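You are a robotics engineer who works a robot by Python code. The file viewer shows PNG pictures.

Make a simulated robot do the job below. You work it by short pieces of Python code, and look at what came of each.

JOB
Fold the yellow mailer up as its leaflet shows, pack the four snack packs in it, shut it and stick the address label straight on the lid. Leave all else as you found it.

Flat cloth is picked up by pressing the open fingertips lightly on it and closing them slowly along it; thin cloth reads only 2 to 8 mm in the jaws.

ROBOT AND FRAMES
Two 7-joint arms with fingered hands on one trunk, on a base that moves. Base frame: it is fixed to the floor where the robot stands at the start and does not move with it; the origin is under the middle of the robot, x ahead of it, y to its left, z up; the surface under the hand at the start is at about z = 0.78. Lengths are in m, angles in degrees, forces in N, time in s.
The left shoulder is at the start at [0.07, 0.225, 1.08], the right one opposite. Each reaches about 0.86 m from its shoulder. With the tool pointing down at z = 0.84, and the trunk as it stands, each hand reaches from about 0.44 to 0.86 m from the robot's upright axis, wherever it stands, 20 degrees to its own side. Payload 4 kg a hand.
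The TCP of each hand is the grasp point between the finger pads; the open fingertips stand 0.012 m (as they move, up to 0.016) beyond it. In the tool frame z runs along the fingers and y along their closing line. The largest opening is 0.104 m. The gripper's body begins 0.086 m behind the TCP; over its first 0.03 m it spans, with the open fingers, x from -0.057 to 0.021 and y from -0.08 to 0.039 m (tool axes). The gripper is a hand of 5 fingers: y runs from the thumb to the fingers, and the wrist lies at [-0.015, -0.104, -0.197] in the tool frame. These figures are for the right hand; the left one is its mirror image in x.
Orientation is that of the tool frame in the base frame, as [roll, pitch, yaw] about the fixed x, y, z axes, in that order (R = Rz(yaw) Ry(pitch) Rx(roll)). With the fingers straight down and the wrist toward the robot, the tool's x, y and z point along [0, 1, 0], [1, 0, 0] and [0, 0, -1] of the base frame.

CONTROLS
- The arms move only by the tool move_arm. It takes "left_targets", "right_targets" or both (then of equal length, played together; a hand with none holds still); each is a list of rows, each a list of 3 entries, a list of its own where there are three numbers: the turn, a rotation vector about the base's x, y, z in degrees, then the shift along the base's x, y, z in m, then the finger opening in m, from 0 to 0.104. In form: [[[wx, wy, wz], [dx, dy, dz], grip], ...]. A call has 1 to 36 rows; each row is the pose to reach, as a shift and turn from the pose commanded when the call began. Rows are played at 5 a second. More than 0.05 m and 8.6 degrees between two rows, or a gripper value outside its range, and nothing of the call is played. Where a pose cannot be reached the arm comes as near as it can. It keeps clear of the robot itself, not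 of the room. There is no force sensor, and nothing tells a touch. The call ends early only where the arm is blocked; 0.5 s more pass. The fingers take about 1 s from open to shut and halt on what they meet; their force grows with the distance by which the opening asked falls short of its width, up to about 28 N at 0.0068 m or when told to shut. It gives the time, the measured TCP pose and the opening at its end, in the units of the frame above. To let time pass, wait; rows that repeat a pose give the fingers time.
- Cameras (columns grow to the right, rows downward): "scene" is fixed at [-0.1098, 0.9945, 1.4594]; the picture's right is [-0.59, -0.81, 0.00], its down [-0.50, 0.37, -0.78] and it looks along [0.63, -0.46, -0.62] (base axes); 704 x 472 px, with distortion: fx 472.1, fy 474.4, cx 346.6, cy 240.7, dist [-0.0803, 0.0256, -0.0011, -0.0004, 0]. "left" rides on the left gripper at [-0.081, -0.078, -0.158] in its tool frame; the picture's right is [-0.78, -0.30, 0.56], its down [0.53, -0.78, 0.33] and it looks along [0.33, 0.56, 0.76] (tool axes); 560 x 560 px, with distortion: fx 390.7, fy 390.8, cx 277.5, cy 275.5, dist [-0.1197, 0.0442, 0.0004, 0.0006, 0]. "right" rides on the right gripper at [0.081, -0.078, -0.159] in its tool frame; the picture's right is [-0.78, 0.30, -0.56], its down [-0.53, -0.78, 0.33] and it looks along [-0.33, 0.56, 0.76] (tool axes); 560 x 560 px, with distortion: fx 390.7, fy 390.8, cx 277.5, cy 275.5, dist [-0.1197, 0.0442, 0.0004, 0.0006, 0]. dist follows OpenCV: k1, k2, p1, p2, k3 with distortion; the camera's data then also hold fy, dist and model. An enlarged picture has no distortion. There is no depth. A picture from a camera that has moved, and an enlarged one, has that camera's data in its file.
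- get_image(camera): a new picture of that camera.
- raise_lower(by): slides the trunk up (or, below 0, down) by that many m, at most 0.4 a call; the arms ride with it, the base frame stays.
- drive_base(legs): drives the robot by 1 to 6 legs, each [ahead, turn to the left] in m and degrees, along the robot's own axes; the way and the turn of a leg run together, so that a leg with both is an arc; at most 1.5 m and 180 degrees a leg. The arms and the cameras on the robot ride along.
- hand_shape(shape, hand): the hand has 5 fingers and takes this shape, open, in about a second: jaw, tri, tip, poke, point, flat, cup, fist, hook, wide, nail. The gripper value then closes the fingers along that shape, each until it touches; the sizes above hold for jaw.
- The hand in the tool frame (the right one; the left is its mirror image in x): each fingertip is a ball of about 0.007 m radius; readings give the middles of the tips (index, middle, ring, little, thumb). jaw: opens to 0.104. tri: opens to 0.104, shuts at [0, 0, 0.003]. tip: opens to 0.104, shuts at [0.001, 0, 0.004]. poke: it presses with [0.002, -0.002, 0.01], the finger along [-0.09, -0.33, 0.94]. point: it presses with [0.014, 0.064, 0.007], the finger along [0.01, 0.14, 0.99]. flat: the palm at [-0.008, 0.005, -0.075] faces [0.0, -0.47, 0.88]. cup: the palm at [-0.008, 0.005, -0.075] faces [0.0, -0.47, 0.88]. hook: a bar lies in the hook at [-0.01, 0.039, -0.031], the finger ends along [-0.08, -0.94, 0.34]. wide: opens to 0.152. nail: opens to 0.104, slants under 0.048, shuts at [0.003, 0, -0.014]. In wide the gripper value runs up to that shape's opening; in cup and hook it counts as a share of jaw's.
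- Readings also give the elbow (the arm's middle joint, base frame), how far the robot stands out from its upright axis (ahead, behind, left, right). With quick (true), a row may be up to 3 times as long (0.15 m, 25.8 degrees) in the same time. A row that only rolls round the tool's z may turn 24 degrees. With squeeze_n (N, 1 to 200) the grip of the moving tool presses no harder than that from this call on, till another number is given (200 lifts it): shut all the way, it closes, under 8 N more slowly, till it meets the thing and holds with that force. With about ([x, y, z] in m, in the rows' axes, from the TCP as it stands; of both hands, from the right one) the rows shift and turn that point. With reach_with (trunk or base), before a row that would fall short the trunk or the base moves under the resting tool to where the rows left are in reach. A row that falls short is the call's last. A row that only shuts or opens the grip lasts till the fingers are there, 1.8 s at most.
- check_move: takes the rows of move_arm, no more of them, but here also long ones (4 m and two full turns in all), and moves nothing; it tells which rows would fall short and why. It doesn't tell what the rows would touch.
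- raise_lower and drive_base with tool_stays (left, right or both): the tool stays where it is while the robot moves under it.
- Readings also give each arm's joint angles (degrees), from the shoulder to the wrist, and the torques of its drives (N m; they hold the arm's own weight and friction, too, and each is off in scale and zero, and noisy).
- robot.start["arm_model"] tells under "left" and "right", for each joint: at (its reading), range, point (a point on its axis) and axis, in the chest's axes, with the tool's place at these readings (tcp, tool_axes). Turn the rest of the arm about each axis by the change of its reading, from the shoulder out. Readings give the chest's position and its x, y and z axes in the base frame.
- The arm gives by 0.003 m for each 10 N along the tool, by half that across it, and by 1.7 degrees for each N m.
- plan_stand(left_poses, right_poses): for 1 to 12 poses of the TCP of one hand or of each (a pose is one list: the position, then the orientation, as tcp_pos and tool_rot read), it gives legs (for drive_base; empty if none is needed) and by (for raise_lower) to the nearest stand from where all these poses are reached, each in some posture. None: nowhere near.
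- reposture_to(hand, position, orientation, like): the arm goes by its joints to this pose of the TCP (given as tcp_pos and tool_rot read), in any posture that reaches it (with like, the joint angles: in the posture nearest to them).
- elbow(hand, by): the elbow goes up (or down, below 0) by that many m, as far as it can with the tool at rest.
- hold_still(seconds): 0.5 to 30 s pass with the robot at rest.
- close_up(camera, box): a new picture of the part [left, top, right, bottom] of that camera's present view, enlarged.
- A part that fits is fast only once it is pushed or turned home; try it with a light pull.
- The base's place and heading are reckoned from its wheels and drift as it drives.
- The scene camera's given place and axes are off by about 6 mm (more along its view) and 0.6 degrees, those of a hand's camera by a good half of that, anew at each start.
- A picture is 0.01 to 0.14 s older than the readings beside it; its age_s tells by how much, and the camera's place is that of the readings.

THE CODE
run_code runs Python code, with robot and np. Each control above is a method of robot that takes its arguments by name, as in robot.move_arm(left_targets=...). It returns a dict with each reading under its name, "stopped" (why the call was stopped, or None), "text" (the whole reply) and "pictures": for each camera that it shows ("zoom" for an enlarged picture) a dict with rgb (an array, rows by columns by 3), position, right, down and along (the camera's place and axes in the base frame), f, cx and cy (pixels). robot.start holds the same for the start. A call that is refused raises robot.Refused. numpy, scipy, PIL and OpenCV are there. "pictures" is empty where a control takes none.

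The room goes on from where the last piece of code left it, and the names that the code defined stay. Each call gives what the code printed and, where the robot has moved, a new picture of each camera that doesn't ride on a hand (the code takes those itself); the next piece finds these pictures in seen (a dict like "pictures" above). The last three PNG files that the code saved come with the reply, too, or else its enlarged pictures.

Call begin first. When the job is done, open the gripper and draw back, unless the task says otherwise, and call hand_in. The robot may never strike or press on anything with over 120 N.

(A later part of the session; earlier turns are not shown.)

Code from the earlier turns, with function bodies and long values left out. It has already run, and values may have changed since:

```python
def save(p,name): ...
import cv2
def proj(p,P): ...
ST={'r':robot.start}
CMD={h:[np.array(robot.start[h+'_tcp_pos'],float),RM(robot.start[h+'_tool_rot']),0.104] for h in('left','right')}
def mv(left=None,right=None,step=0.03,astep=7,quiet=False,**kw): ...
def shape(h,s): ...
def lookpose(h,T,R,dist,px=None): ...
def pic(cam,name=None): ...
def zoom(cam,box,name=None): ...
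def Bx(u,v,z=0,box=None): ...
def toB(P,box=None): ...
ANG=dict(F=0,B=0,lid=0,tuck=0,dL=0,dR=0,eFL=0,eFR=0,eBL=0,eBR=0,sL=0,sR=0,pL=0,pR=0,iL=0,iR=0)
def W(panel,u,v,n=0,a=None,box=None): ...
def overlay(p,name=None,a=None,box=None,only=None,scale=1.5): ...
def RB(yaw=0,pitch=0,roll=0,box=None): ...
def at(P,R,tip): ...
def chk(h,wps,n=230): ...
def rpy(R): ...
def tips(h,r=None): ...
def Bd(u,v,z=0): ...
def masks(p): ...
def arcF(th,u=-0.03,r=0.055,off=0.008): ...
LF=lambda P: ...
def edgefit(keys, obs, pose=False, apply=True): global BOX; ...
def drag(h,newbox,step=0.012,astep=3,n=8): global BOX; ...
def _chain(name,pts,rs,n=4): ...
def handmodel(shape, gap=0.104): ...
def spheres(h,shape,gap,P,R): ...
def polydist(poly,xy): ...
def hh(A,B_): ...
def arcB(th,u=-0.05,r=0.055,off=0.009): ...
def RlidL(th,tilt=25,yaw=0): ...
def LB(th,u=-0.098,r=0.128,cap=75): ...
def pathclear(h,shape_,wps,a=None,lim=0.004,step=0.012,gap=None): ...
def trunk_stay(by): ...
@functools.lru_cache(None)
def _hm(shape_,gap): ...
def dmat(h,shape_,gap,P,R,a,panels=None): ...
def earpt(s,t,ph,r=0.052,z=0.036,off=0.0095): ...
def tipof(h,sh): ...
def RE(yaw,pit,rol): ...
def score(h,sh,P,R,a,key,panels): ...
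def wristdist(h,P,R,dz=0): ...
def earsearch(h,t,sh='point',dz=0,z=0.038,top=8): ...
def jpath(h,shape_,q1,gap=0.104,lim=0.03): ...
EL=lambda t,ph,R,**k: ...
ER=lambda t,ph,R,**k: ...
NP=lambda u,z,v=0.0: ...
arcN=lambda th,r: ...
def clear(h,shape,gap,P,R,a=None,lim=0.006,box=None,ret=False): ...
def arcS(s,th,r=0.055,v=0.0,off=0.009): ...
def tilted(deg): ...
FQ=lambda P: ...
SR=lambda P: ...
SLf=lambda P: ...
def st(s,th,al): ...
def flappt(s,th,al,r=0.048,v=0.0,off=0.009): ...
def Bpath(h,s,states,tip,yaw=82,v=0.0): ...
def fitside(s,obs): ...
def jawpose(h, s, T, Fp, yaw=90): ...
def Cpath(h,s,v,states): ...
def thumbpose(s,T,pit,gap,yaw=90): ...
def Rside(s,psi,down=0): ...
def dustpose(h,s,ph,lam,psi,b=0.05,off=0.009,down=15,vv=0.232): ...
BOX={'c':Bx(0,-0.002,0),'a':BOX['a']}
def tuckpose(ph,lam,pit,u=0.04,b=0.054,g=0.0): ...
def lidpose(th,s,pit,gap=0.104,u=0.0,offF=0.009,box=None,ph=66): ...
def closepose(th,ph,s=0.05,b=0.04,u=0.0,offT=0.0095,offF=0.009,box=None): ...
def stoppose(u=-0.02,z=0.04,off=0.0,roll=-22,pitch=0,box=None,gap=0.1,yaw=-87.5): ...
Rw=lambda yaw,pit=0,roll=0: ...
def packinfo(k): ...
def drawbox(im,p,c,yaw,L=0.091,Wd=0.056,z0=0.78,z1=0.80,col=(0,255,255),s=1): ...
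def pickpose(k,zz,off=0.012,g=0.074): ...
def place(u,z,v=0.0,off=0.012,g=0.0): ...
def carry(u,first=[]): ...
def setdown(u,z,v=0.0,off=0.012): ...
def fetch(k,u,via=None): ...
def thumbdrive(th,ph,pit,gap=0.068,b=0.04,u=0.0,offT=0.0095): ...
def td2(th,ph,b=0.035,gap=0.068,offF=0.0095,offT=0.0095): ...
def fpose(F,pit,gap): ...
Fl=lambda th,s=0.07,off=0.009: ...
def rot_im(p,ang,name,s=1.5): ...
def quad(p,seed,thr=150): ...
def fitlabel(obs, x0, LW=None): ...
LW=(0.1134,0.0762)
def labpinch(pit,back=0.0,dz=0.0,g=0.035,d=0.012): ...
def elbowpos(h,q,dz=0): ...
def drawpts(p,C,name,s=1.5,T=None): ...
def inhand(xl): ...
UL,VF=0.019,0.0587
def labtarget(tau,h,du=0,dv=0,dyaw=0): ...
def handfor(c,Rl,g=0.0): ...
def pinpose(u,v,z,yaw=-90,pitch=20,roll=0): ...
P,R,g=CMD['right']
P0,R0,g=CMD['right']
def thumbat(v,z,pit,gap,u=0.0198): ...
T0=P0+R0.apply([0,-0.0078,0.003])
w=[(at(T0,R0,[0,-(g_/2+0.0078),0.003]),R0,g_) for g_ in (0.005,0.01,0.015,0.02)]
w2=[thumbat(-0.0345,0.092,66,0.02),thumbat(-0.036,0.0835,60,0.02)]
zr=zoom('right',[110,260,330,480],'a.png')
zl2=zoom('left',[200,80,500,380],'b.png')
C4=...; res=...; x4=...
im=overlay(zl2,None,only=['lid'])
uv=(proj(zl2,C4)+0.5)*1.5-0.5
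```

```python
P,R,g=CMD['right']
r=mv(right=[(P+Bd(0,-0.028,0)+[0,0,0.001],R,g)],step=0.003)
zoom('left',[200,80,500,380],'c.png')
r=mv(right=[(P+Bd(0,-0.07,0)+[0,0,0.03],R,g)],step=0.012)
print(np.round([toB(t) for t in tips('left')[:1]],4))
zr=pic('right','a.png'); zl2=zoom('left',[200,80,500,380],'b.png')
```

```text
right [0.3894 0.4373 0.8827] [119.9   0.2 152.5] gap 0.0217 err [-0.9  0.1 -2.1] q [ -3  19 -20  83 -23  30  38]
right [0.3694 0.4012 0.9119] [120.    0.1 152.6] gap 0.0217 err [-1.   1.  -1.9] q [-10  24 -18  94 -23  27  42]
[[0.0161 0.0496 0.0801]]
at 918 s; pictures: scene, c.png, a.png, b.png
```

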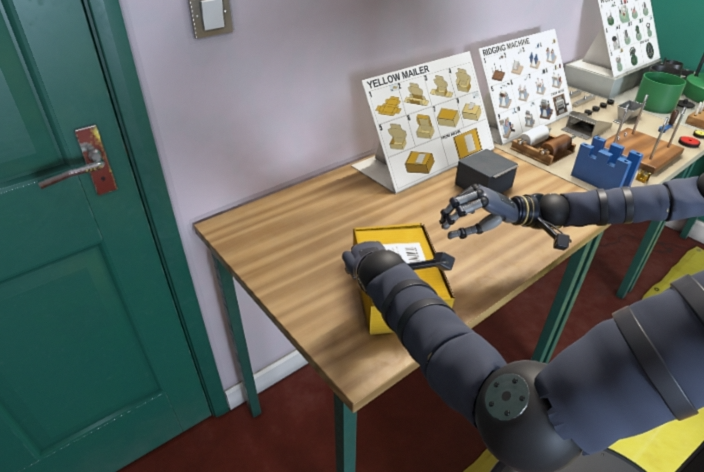

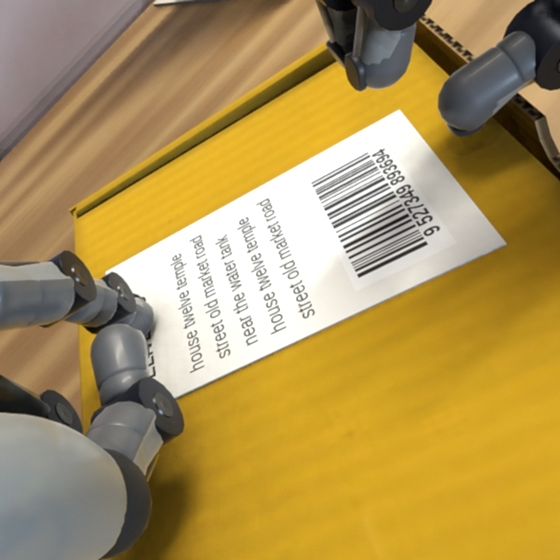

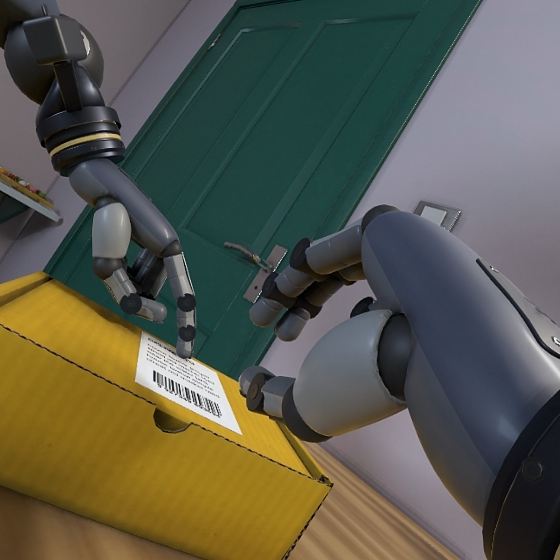

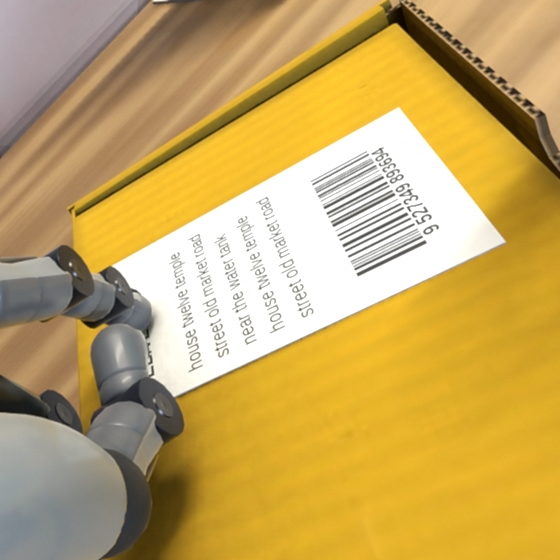

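```python
r=mv(left=[pinpose(UL,0.049,0.085,-85,15,-5)],step=0.004,quiet=True)
r=mv(left=[pinpose(UL-0.01,0.085,0.13,-85,15,-5)],right=[(Bx(0.05,-0.2,0.17),RB(-10,50),0.02)],step=0.015)
pl=pic('left'); zl2=zoom('left',[270,110,560,480],'a.png')
def topview(p,name,zl=0.0715,res=0.00035):
    us=np.arange(-0.135,0.135,res); vs=np.arange(0.095,-0.095,-res); U,V=np.meshgrid(us,vs)
    a=np.radians(BOX['a']); X=np.stack([BOX['c'][0]+U*np.sin(a)+V*np.cos(a),BOX['c'][1]-U*np.cos(a)+V*np.sin(a),BOX['c'][2]+zl+V*0.02],-1)
    uv=np.nan_to_num(proj(p,X),nan=-10).astype(np.float32); im=cv2.remap(np.ascontiguousarray(p['rgb']),uv[...,0],uv[...,1],cv2.INTER_CUBIC)
    if name: save(im,name)
    return im
im=topview(pl,'b.png')
```

```text
left [0.3952 0.604  0.9027] [165.1   4.8  65.2] gap 0.0961 err [-2.5 -0.6  1.5] q [ 47  30 -65  77  75 -33 -20]
right [0.3478 0.2972 0.9519] [130.1   0.1 141.8] gap 0.0217 err [-1.5 -0.4 -0. ] q [-31  34  -6 118 -20   8  44]
at 921 s; pictures: scene, a.png, b.png
```

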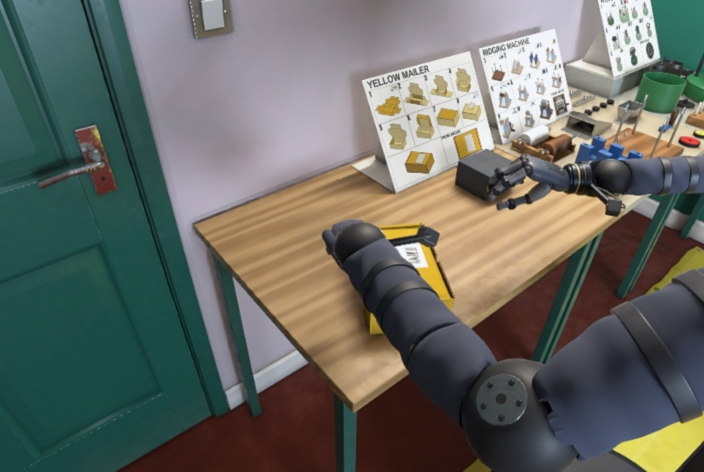

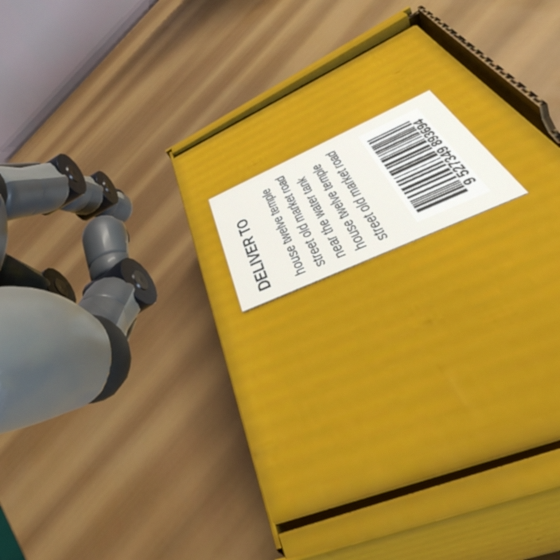

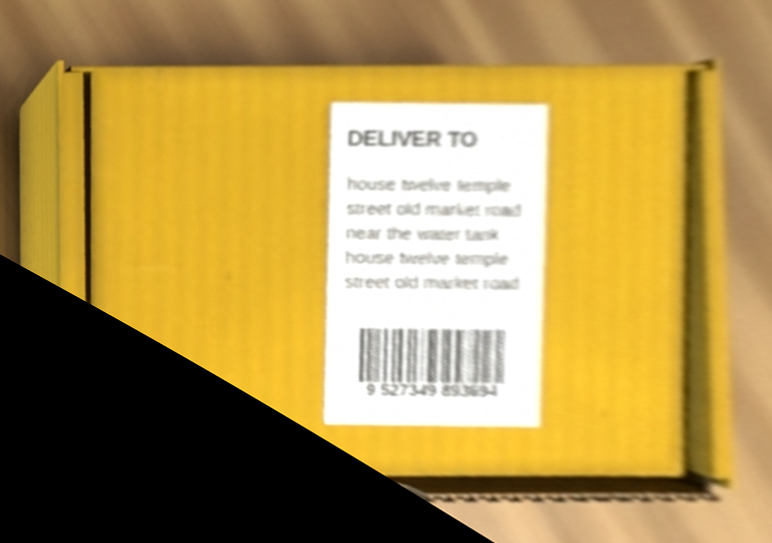

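```python
r=shape('left','poke'); print(r['left_fingertips'])
tp=np.array(r['left_fingertips'][0])
def pokepose(u,v,z,yaw=-85,pitch=18,roll=-4):
    R=RB(yaw,pitch,roll); return (at(Bx(u,v,z+0.007),R,tp),R,0.104)
zsurf=lambda v:0.0725+0.02*v
for u,v in[(0.018,0.003),(0.045,0.045),(-0.01,-0.04),(0.045,-0.04)]:
    x_=pokepose(u,v,zsurf(v)); print(clear('left','poke',0.104,x_[0],x_[1],lim=0.015))
def press(u,v,d=0.004,hold=4):
    r=mv(left=[pokepose(u,v,zsurf(v)+0.015)],step=0.02,quiet=True)
    r=mv(left=[pokepose(u,v,zsurf(v)+0.003)],step=0.006,quiet=True); e0=toB(tips('left')[0])
    r=mv(left=[pokepose(u,v,zsurf(v)-d)],step=0.002,quiet=True)
    r=mv(left=[pokepose(u,v,zsurf(v)-d)]*hold,quiet=True)
    print((u,v),'before',np.round(e0,4),'pressed',np.round(toB(tips('left')[0]),4),'err',np.round((np.array(r['left_tcp_pos'])-CMD['left'][0])*1000,1),r['left_fingertips'][0],r.get('stopped'))
rr=chk('left',[pokepose(0.018,0.003,0.09),pokepose(0.045,0.045,0.07),pokepose(0.045,-0.04,0.07)])
if 'every row' in rr['text']:
    press(0.018,0.003)
pl=pic('left','a.png'); topview(pl,'b.png')
```

```text
[[-0.0023, 0.0007, 0.0024], [0.009, -0.0036, -0.0425], [0.0251, -0.0076, -0.0503], [0.0394, -0.0081, -0.055], [-0.0129, -0.0003, -0.0358]]
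indexT-lid:1
indexT-lid:1
indexT-lid:1
indexT-lid:1
left every row is in reach
(0.018, 0.003) before [0.0174 0.0021 0.0821] pressed [0.0169 0.0039 0.0788] err [0.2 0.8 3.7] [-0.0021, -0.0003, 0.0026] None
at 927 s; pictures: scene, a.png, b.png
```

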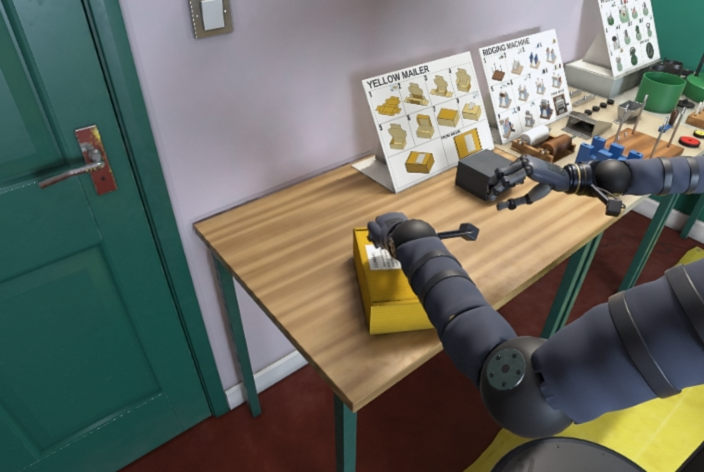

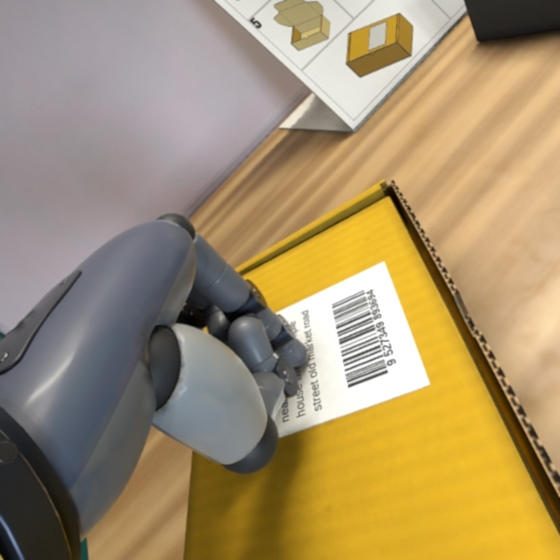

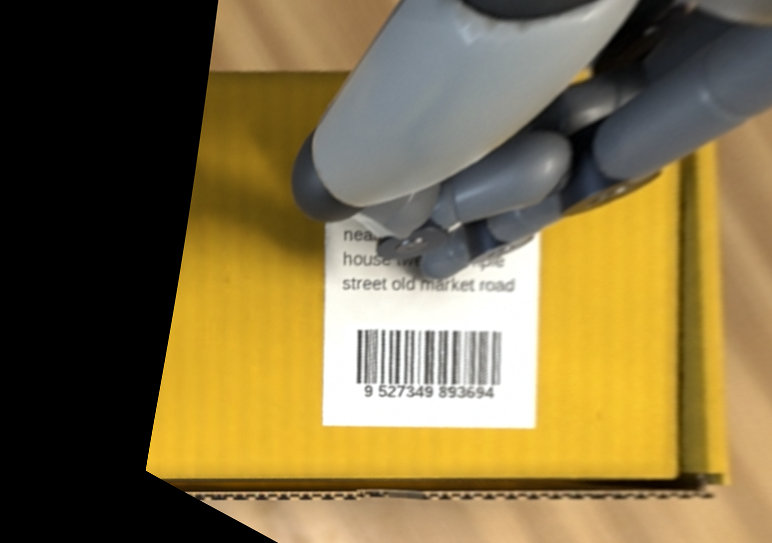

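```python
cur=(0.018,0.003)
for u,v in[(0.045,0.047),(0.018,0.047),(-0.009,0.047),(-0.009,0.003),(-0.009,-0.041),(0.018,-0.041),(0.045,-0.041),(0.045,0.003),(0.018,0.003)]:
    r=mv(left=[pokepose(*cur,zsurf(cur[1])+0.015)],step=0.008,quiet=True)
    press(u,v,d=0.005); cur=(u,v)
r=mv(left=[pokepose(*cur,zsurf(cur[1])+0.015)],step=0.008,quiet=True)
r=mv(left=[pokepose(-0.03,0.075,0.12)],step=0.02)
pl=pic('left','a.png'); topview(pl,'b.png')
```

```text
(0.045, 0.047) before [0.0439 0.0473 0.0834] pressed [0.0438 0.0477 0.0802] err [-0.2  0.2  5.1] [-0.0015, -0.0002, 0.0024] None
(0.018, 0.047) before [0.0162 0.0479 0.0828] pressed [0.0148 0.0471 0.0793] err [-1.7  1.1  4.5] [-0.0023, -0.0006, 0.0026] None
(-0.009, 0.047) before [-0.0128  0.0467  0.0822] pressed [-0.0124  0.0464  0.0805] err [-3.1  0.7  6. ] [-0.0019, 0.0001, 0.0031] None
(-0.009, 0.003) before [-0.0096  0.0027  0.081 ] pressed [-0.0108  0.0033  0.0767] err [0.3 0.6 3.2] [-0.0024, -0.0014, 0.0029] None
(-0.009, -0.041) before [-0.0102 -0.0407  0.0799] pressed [-0.0075 -0.0405  0.0776] err [-0.6 -0.   4.2] [-0.0016, 0.0026, 0.0033] None
(0.018, -0.041) before [ 0.0159 -0.0409  0.0812] pressed [ 0.0157 -0.04    0.0757] err [-0.8  1.1  2.7] [-0.0018, -0.0005, 0.0027] None
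(0.045, -0.041) before [ 0.045  -0.0415  0.0808] pressed [ 0.0451 -0.0414  0.0782] err [-1.  -0.4  4.4] [-0.0019, 0.0015, 0.0025] None
(0.045, 0.003) before [0.0435 0.0041 0.0822] pressed [0.0432 0.0011 0.0771] err [-0.5  0.1  3.5] [-0.0038, -0.001, 0.003] None
(0.018, 0.003) before [0.0158 0.0006 0.0814] pressed [0.0164 0.0039 0.0782] err [-0.7  0.5  4.6] [-0.0014, -0.0003, 0.0031] None
left [0.4087 0.58   0.9105] [162.    3.9  65.3] gap 0.0 err [-0.8 -0.4 -0.3] q [ 47  29 -67  79  70 -29 -14]
at 975 s; pictures: scene, a.png, b.png
```

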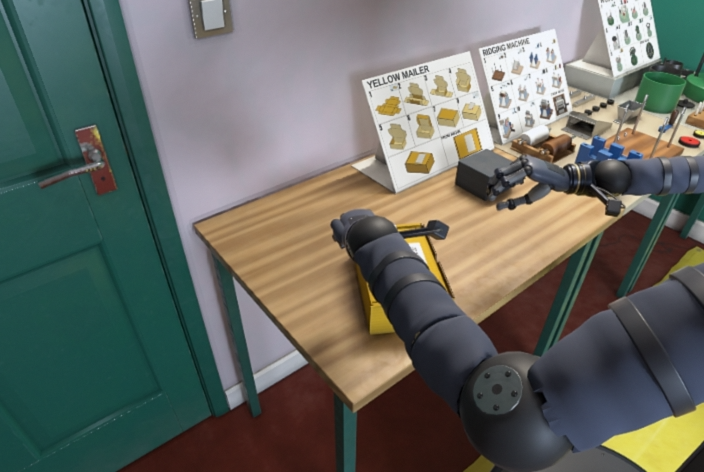

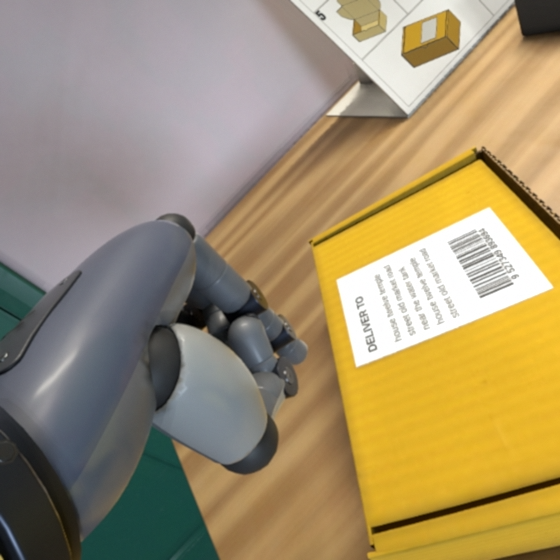

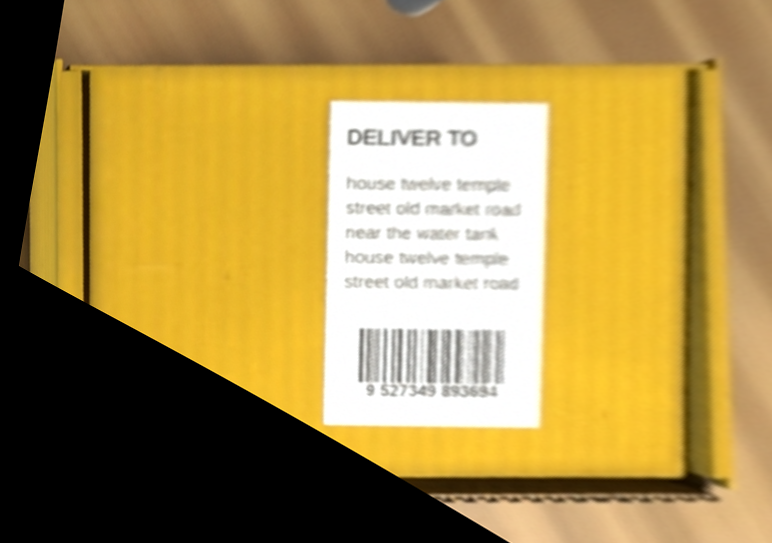

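```python
im0=topview(pl,None)
r=mv(left=[pokepose(0.016,0.004,0.088)],step=0.02,quiet=True)
r=mv(left=[pokepose(0.016,0.004,zsurf(0)-0.0015)],step=0.003); print(np.round(toB(tips('left')[0]),4))
r=mv(left=[pokepose(0.024,0.004,zsurf(0)-0.0015)],step=0.001); print(np.round(toB(tips('left')[0]),4))
r=mv(left=[pokepose(0.024,0.004,0.09)],step=0.005,quiet=True)
r=mv(left=[pokepose(-0.03,0.075,0.12)],step=0.02)
pl=pic('left'); im1=topview(pl,'b.png'); save(im0,'a.png')
def meas(im):
    w=(im.min(2)>200); ye=(im[...,0]>170)&(im[...,2]<90)
    rows=slice(115,125); xs=np.where(w[rows].mean(0)>0.5)[0]; dk=im[rows,60:120].astype(float).sum(2).mean(0); 
    cols=slice(500,540); ys=np.where(w[:,cols].mean(1)>0.5)[0]; yb=np.where(ye[:,cols].mean(1)>0.5)[0]
    return 'label left edge from lid gap %.1f mm, far edge from back %.1f mm'%((xs[0]-(60+dk.argmin()))*0.35,(ys[0]-yb[0])*0.35)
print(meas(im0)); print(meas(im1))
```

```text
left [0.4161 0.4975 0.8637] [161.9   4.   65.4] gap 0.0 err [-0.1  1.5  1.9] q [ 41  18 -67  74  52 -26  -3]
[0.0147 0.0056 0.079 ]
left [0.4211 0.4934 0.8631] [161.9   4.   65.3] gap 0.0 err [-2.1  1.2  1.3] q [ 42  17 -67  73  52 -26  -4]
[0.021  0.0043 0.0784]
left [0.4089 0.5791 0.9117] [161.9   4.   65.2] gap 0.0 err [-0.6 -1.3  0.9] q [ 48  29 -67  79  70 -29 -14]
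label left edge from lid gap 85.4 mm, far edge from back 14.0 mm
label left edge from lid gap 85.0 mm, far edge from back 14.0 mm
at 983 s; pictures: scene, b.png, a.png
```

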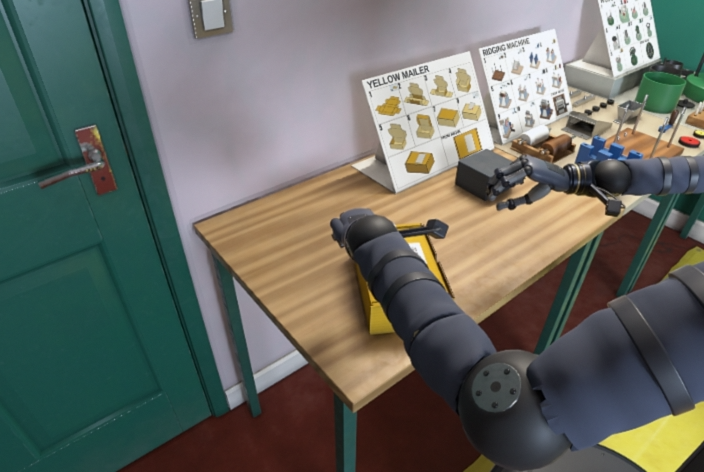

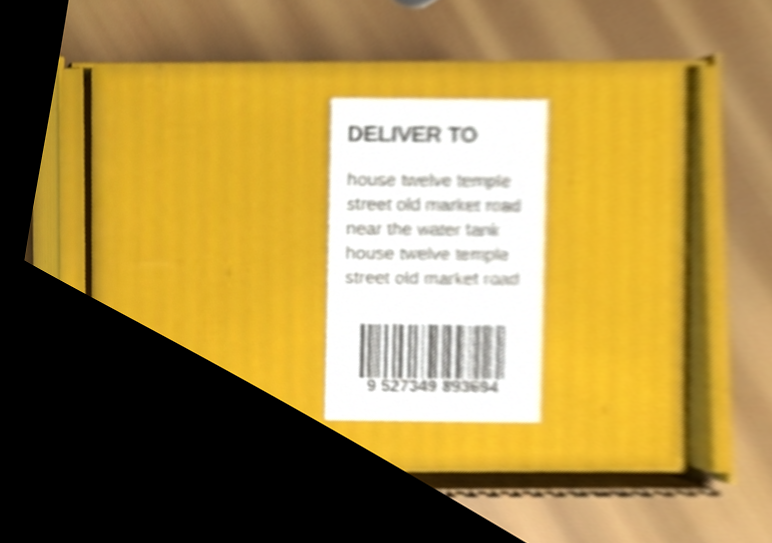

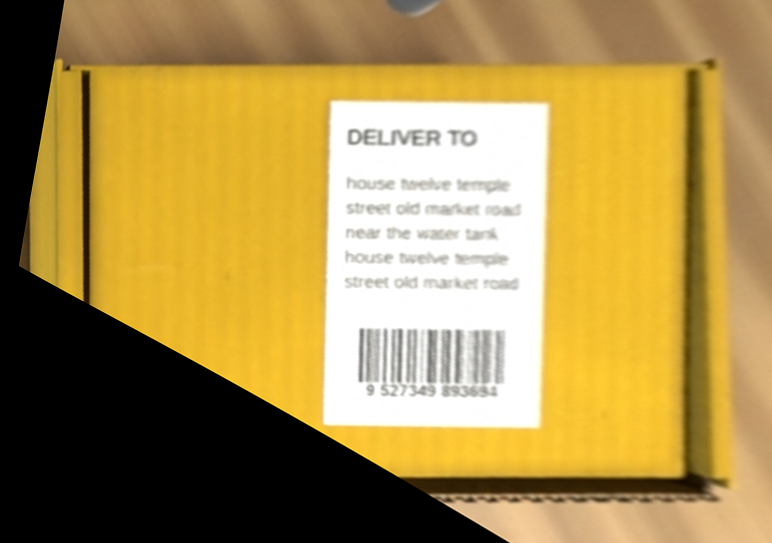

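```python
r=mv(left=[(np.array([0.30,0.68,0.96]),Rw(-15,14,-4),0.104),(np.array([0.20,0.76,0.92]),Rw(-5,10),0.104)],step=0.025)
shape('left','jaw'); shape('right','jaw')
R=RB(30,25); P=lookpose('right',Bx(0.08,0,0.05),R,0.33,px=(190,170)); print(P,toB(P))
w=[(P+[0,0,0.03],R,0.104),(P,R,0.104)]; pathclear('right','jaw',w,lim=0.03); rr=chk('right',w)
if 'every row' in rr['text']: r=mv(right=w)
p=pic('right','a.png'); z=zoom('scene',[335,200,485,345],'b.png')
for F in (84,85,86,87,88):
    print(F,np.round(proj(z,W('F',-0.1125,-0.1465,-0.001,a=dict(ANG,F=F)))),np.round(proj(z,W('F',0.1125,-0.1465,-0.001,a=dict(ANG,F=F)))))
print(np.round(proj(z,Bx(-0.1155,-0.0745,0.072))),np.round(proj(z,Bx(0.1155,-0.0745,0.072))))
```

```text
left [0.197  0.7588 0.9198] [169.9  -0.1  84.6] gap 0.0 err [-3.  -1.2 -0.2] q [ 30  70 -58 109  52 -25  14]
[0.5532 0.297  0.8519] [ 0.2297 -0.1036  0.07  ]
right path 21 clear
right every row is in reach
right [0.5523 0.2953 0.8512] [ 154.7    0.  -178.2] gap 0.0952 err [-0.9 -1.7 -0.7] q [ 48  36 -62  32 -38  64  71]
84 [501. 319.] [400.  80.]
85 [499. 319.] [398.  80.]
86 [496. 319.] [396.  80.]
87 [494. 319.] [395.  80.]
88 [492. 319.] [393.  80.]
[489. 323.] [388.  77.]
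at 992 s; pictures: scene, a.png, b.png
```

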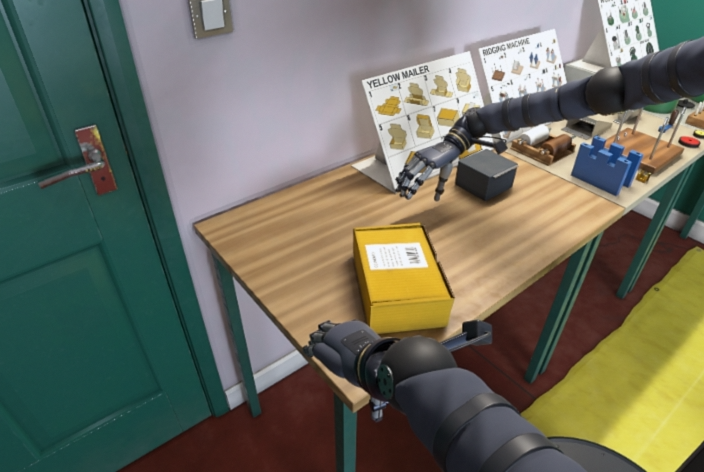

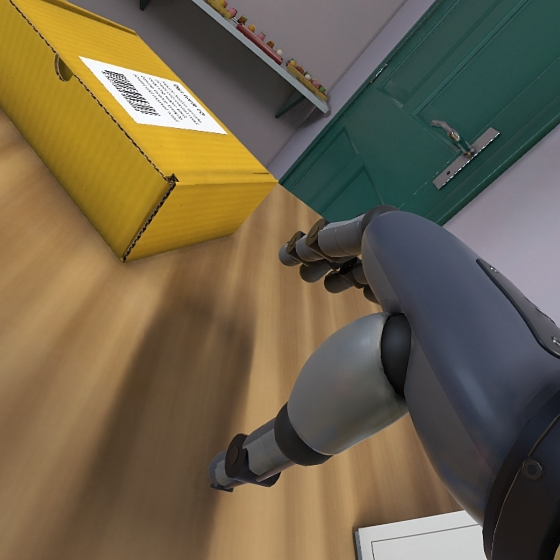

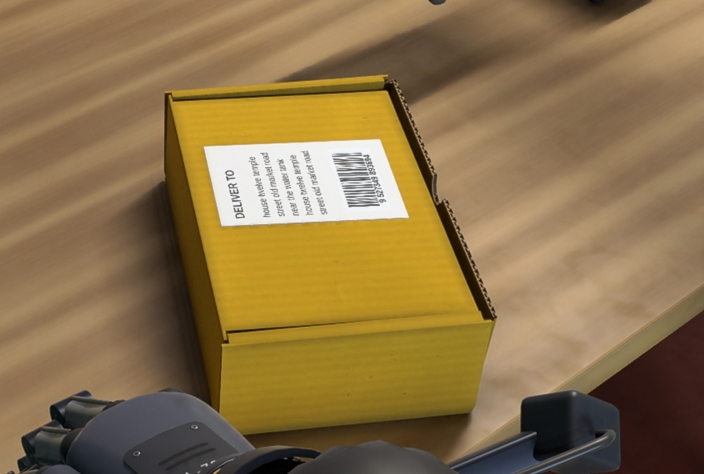

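```python
w=[(P+[0,0,0.1],R,0.104),(np.array([0.33,0.17,1.0]),Rw(30,25),0.104)]; pathclear('right','jaw',w,lim=0.03); rr=chk('right',w)
if 'every row' in rr['text']: r=mv(right=w)
wl=[(np.array([0.13,0.82,0.95]),Rw(5,10),0.104)]; rr=chk('left',wl)
if 'every row' in rr['text']: r=mv(left=wl)
r=robot.hold_still(seconds=10); ST['r']=r; print(r['left_finger_gap'],r['right_finger_gap'])
p=pic('scene'); s0=robot.start['pictures']['scene']['rgb']
save(np.vstack([s0,p['rgb']]),'a.png'); z=zoom('scene',[335,200,485,345],'b.png')
```

```text
right path 31 clear
right every row is in reach
right [0.3319 0.1701 0.9996] [154.9   0.1 120.5] gap 0.0952 err [ 1.9  0.1 -0.4] q [  8  96 -68 144 -42 -53 117]
left every row is in reach
left [0.1277 0.8192 0.95  ] [169.9   0.1  95. ] gap 0.0977 err [-2.3 -0.8  0. ] q [ 20  86 -53 114  44 -17  33]
0.0977 0.0952
at 1009 s; pictures: scene, a.png, b.png
```

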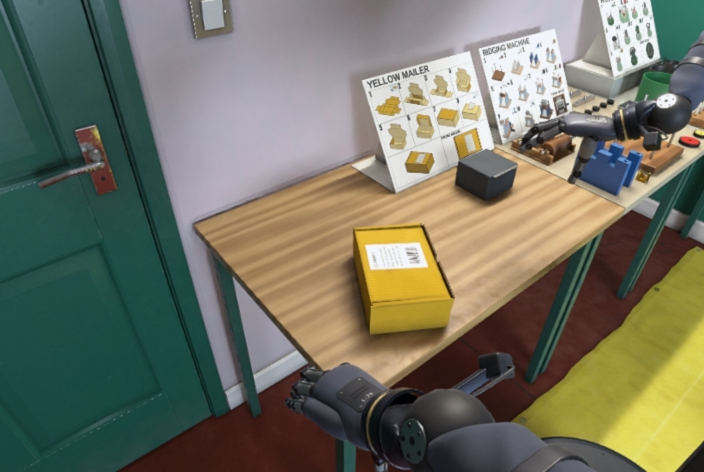

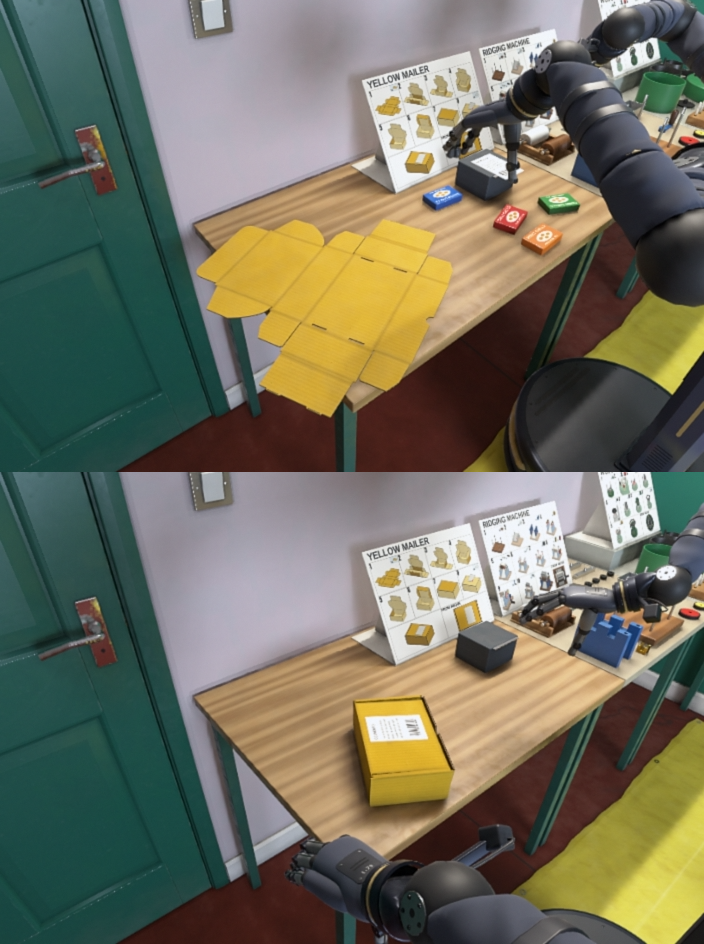

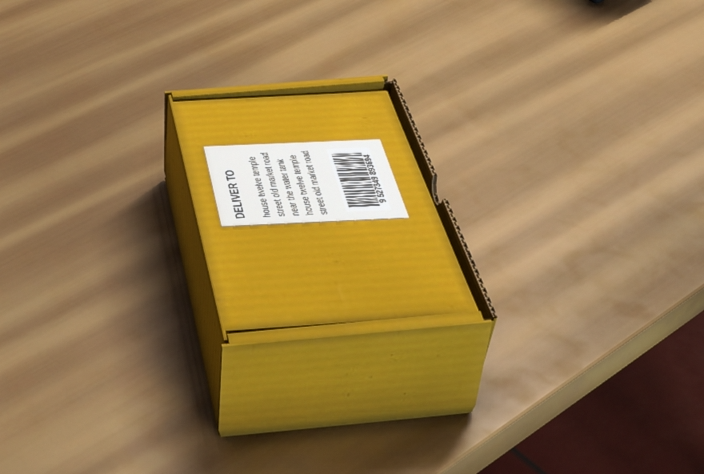

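Request:
hand_in()

```text
Handed in.
```

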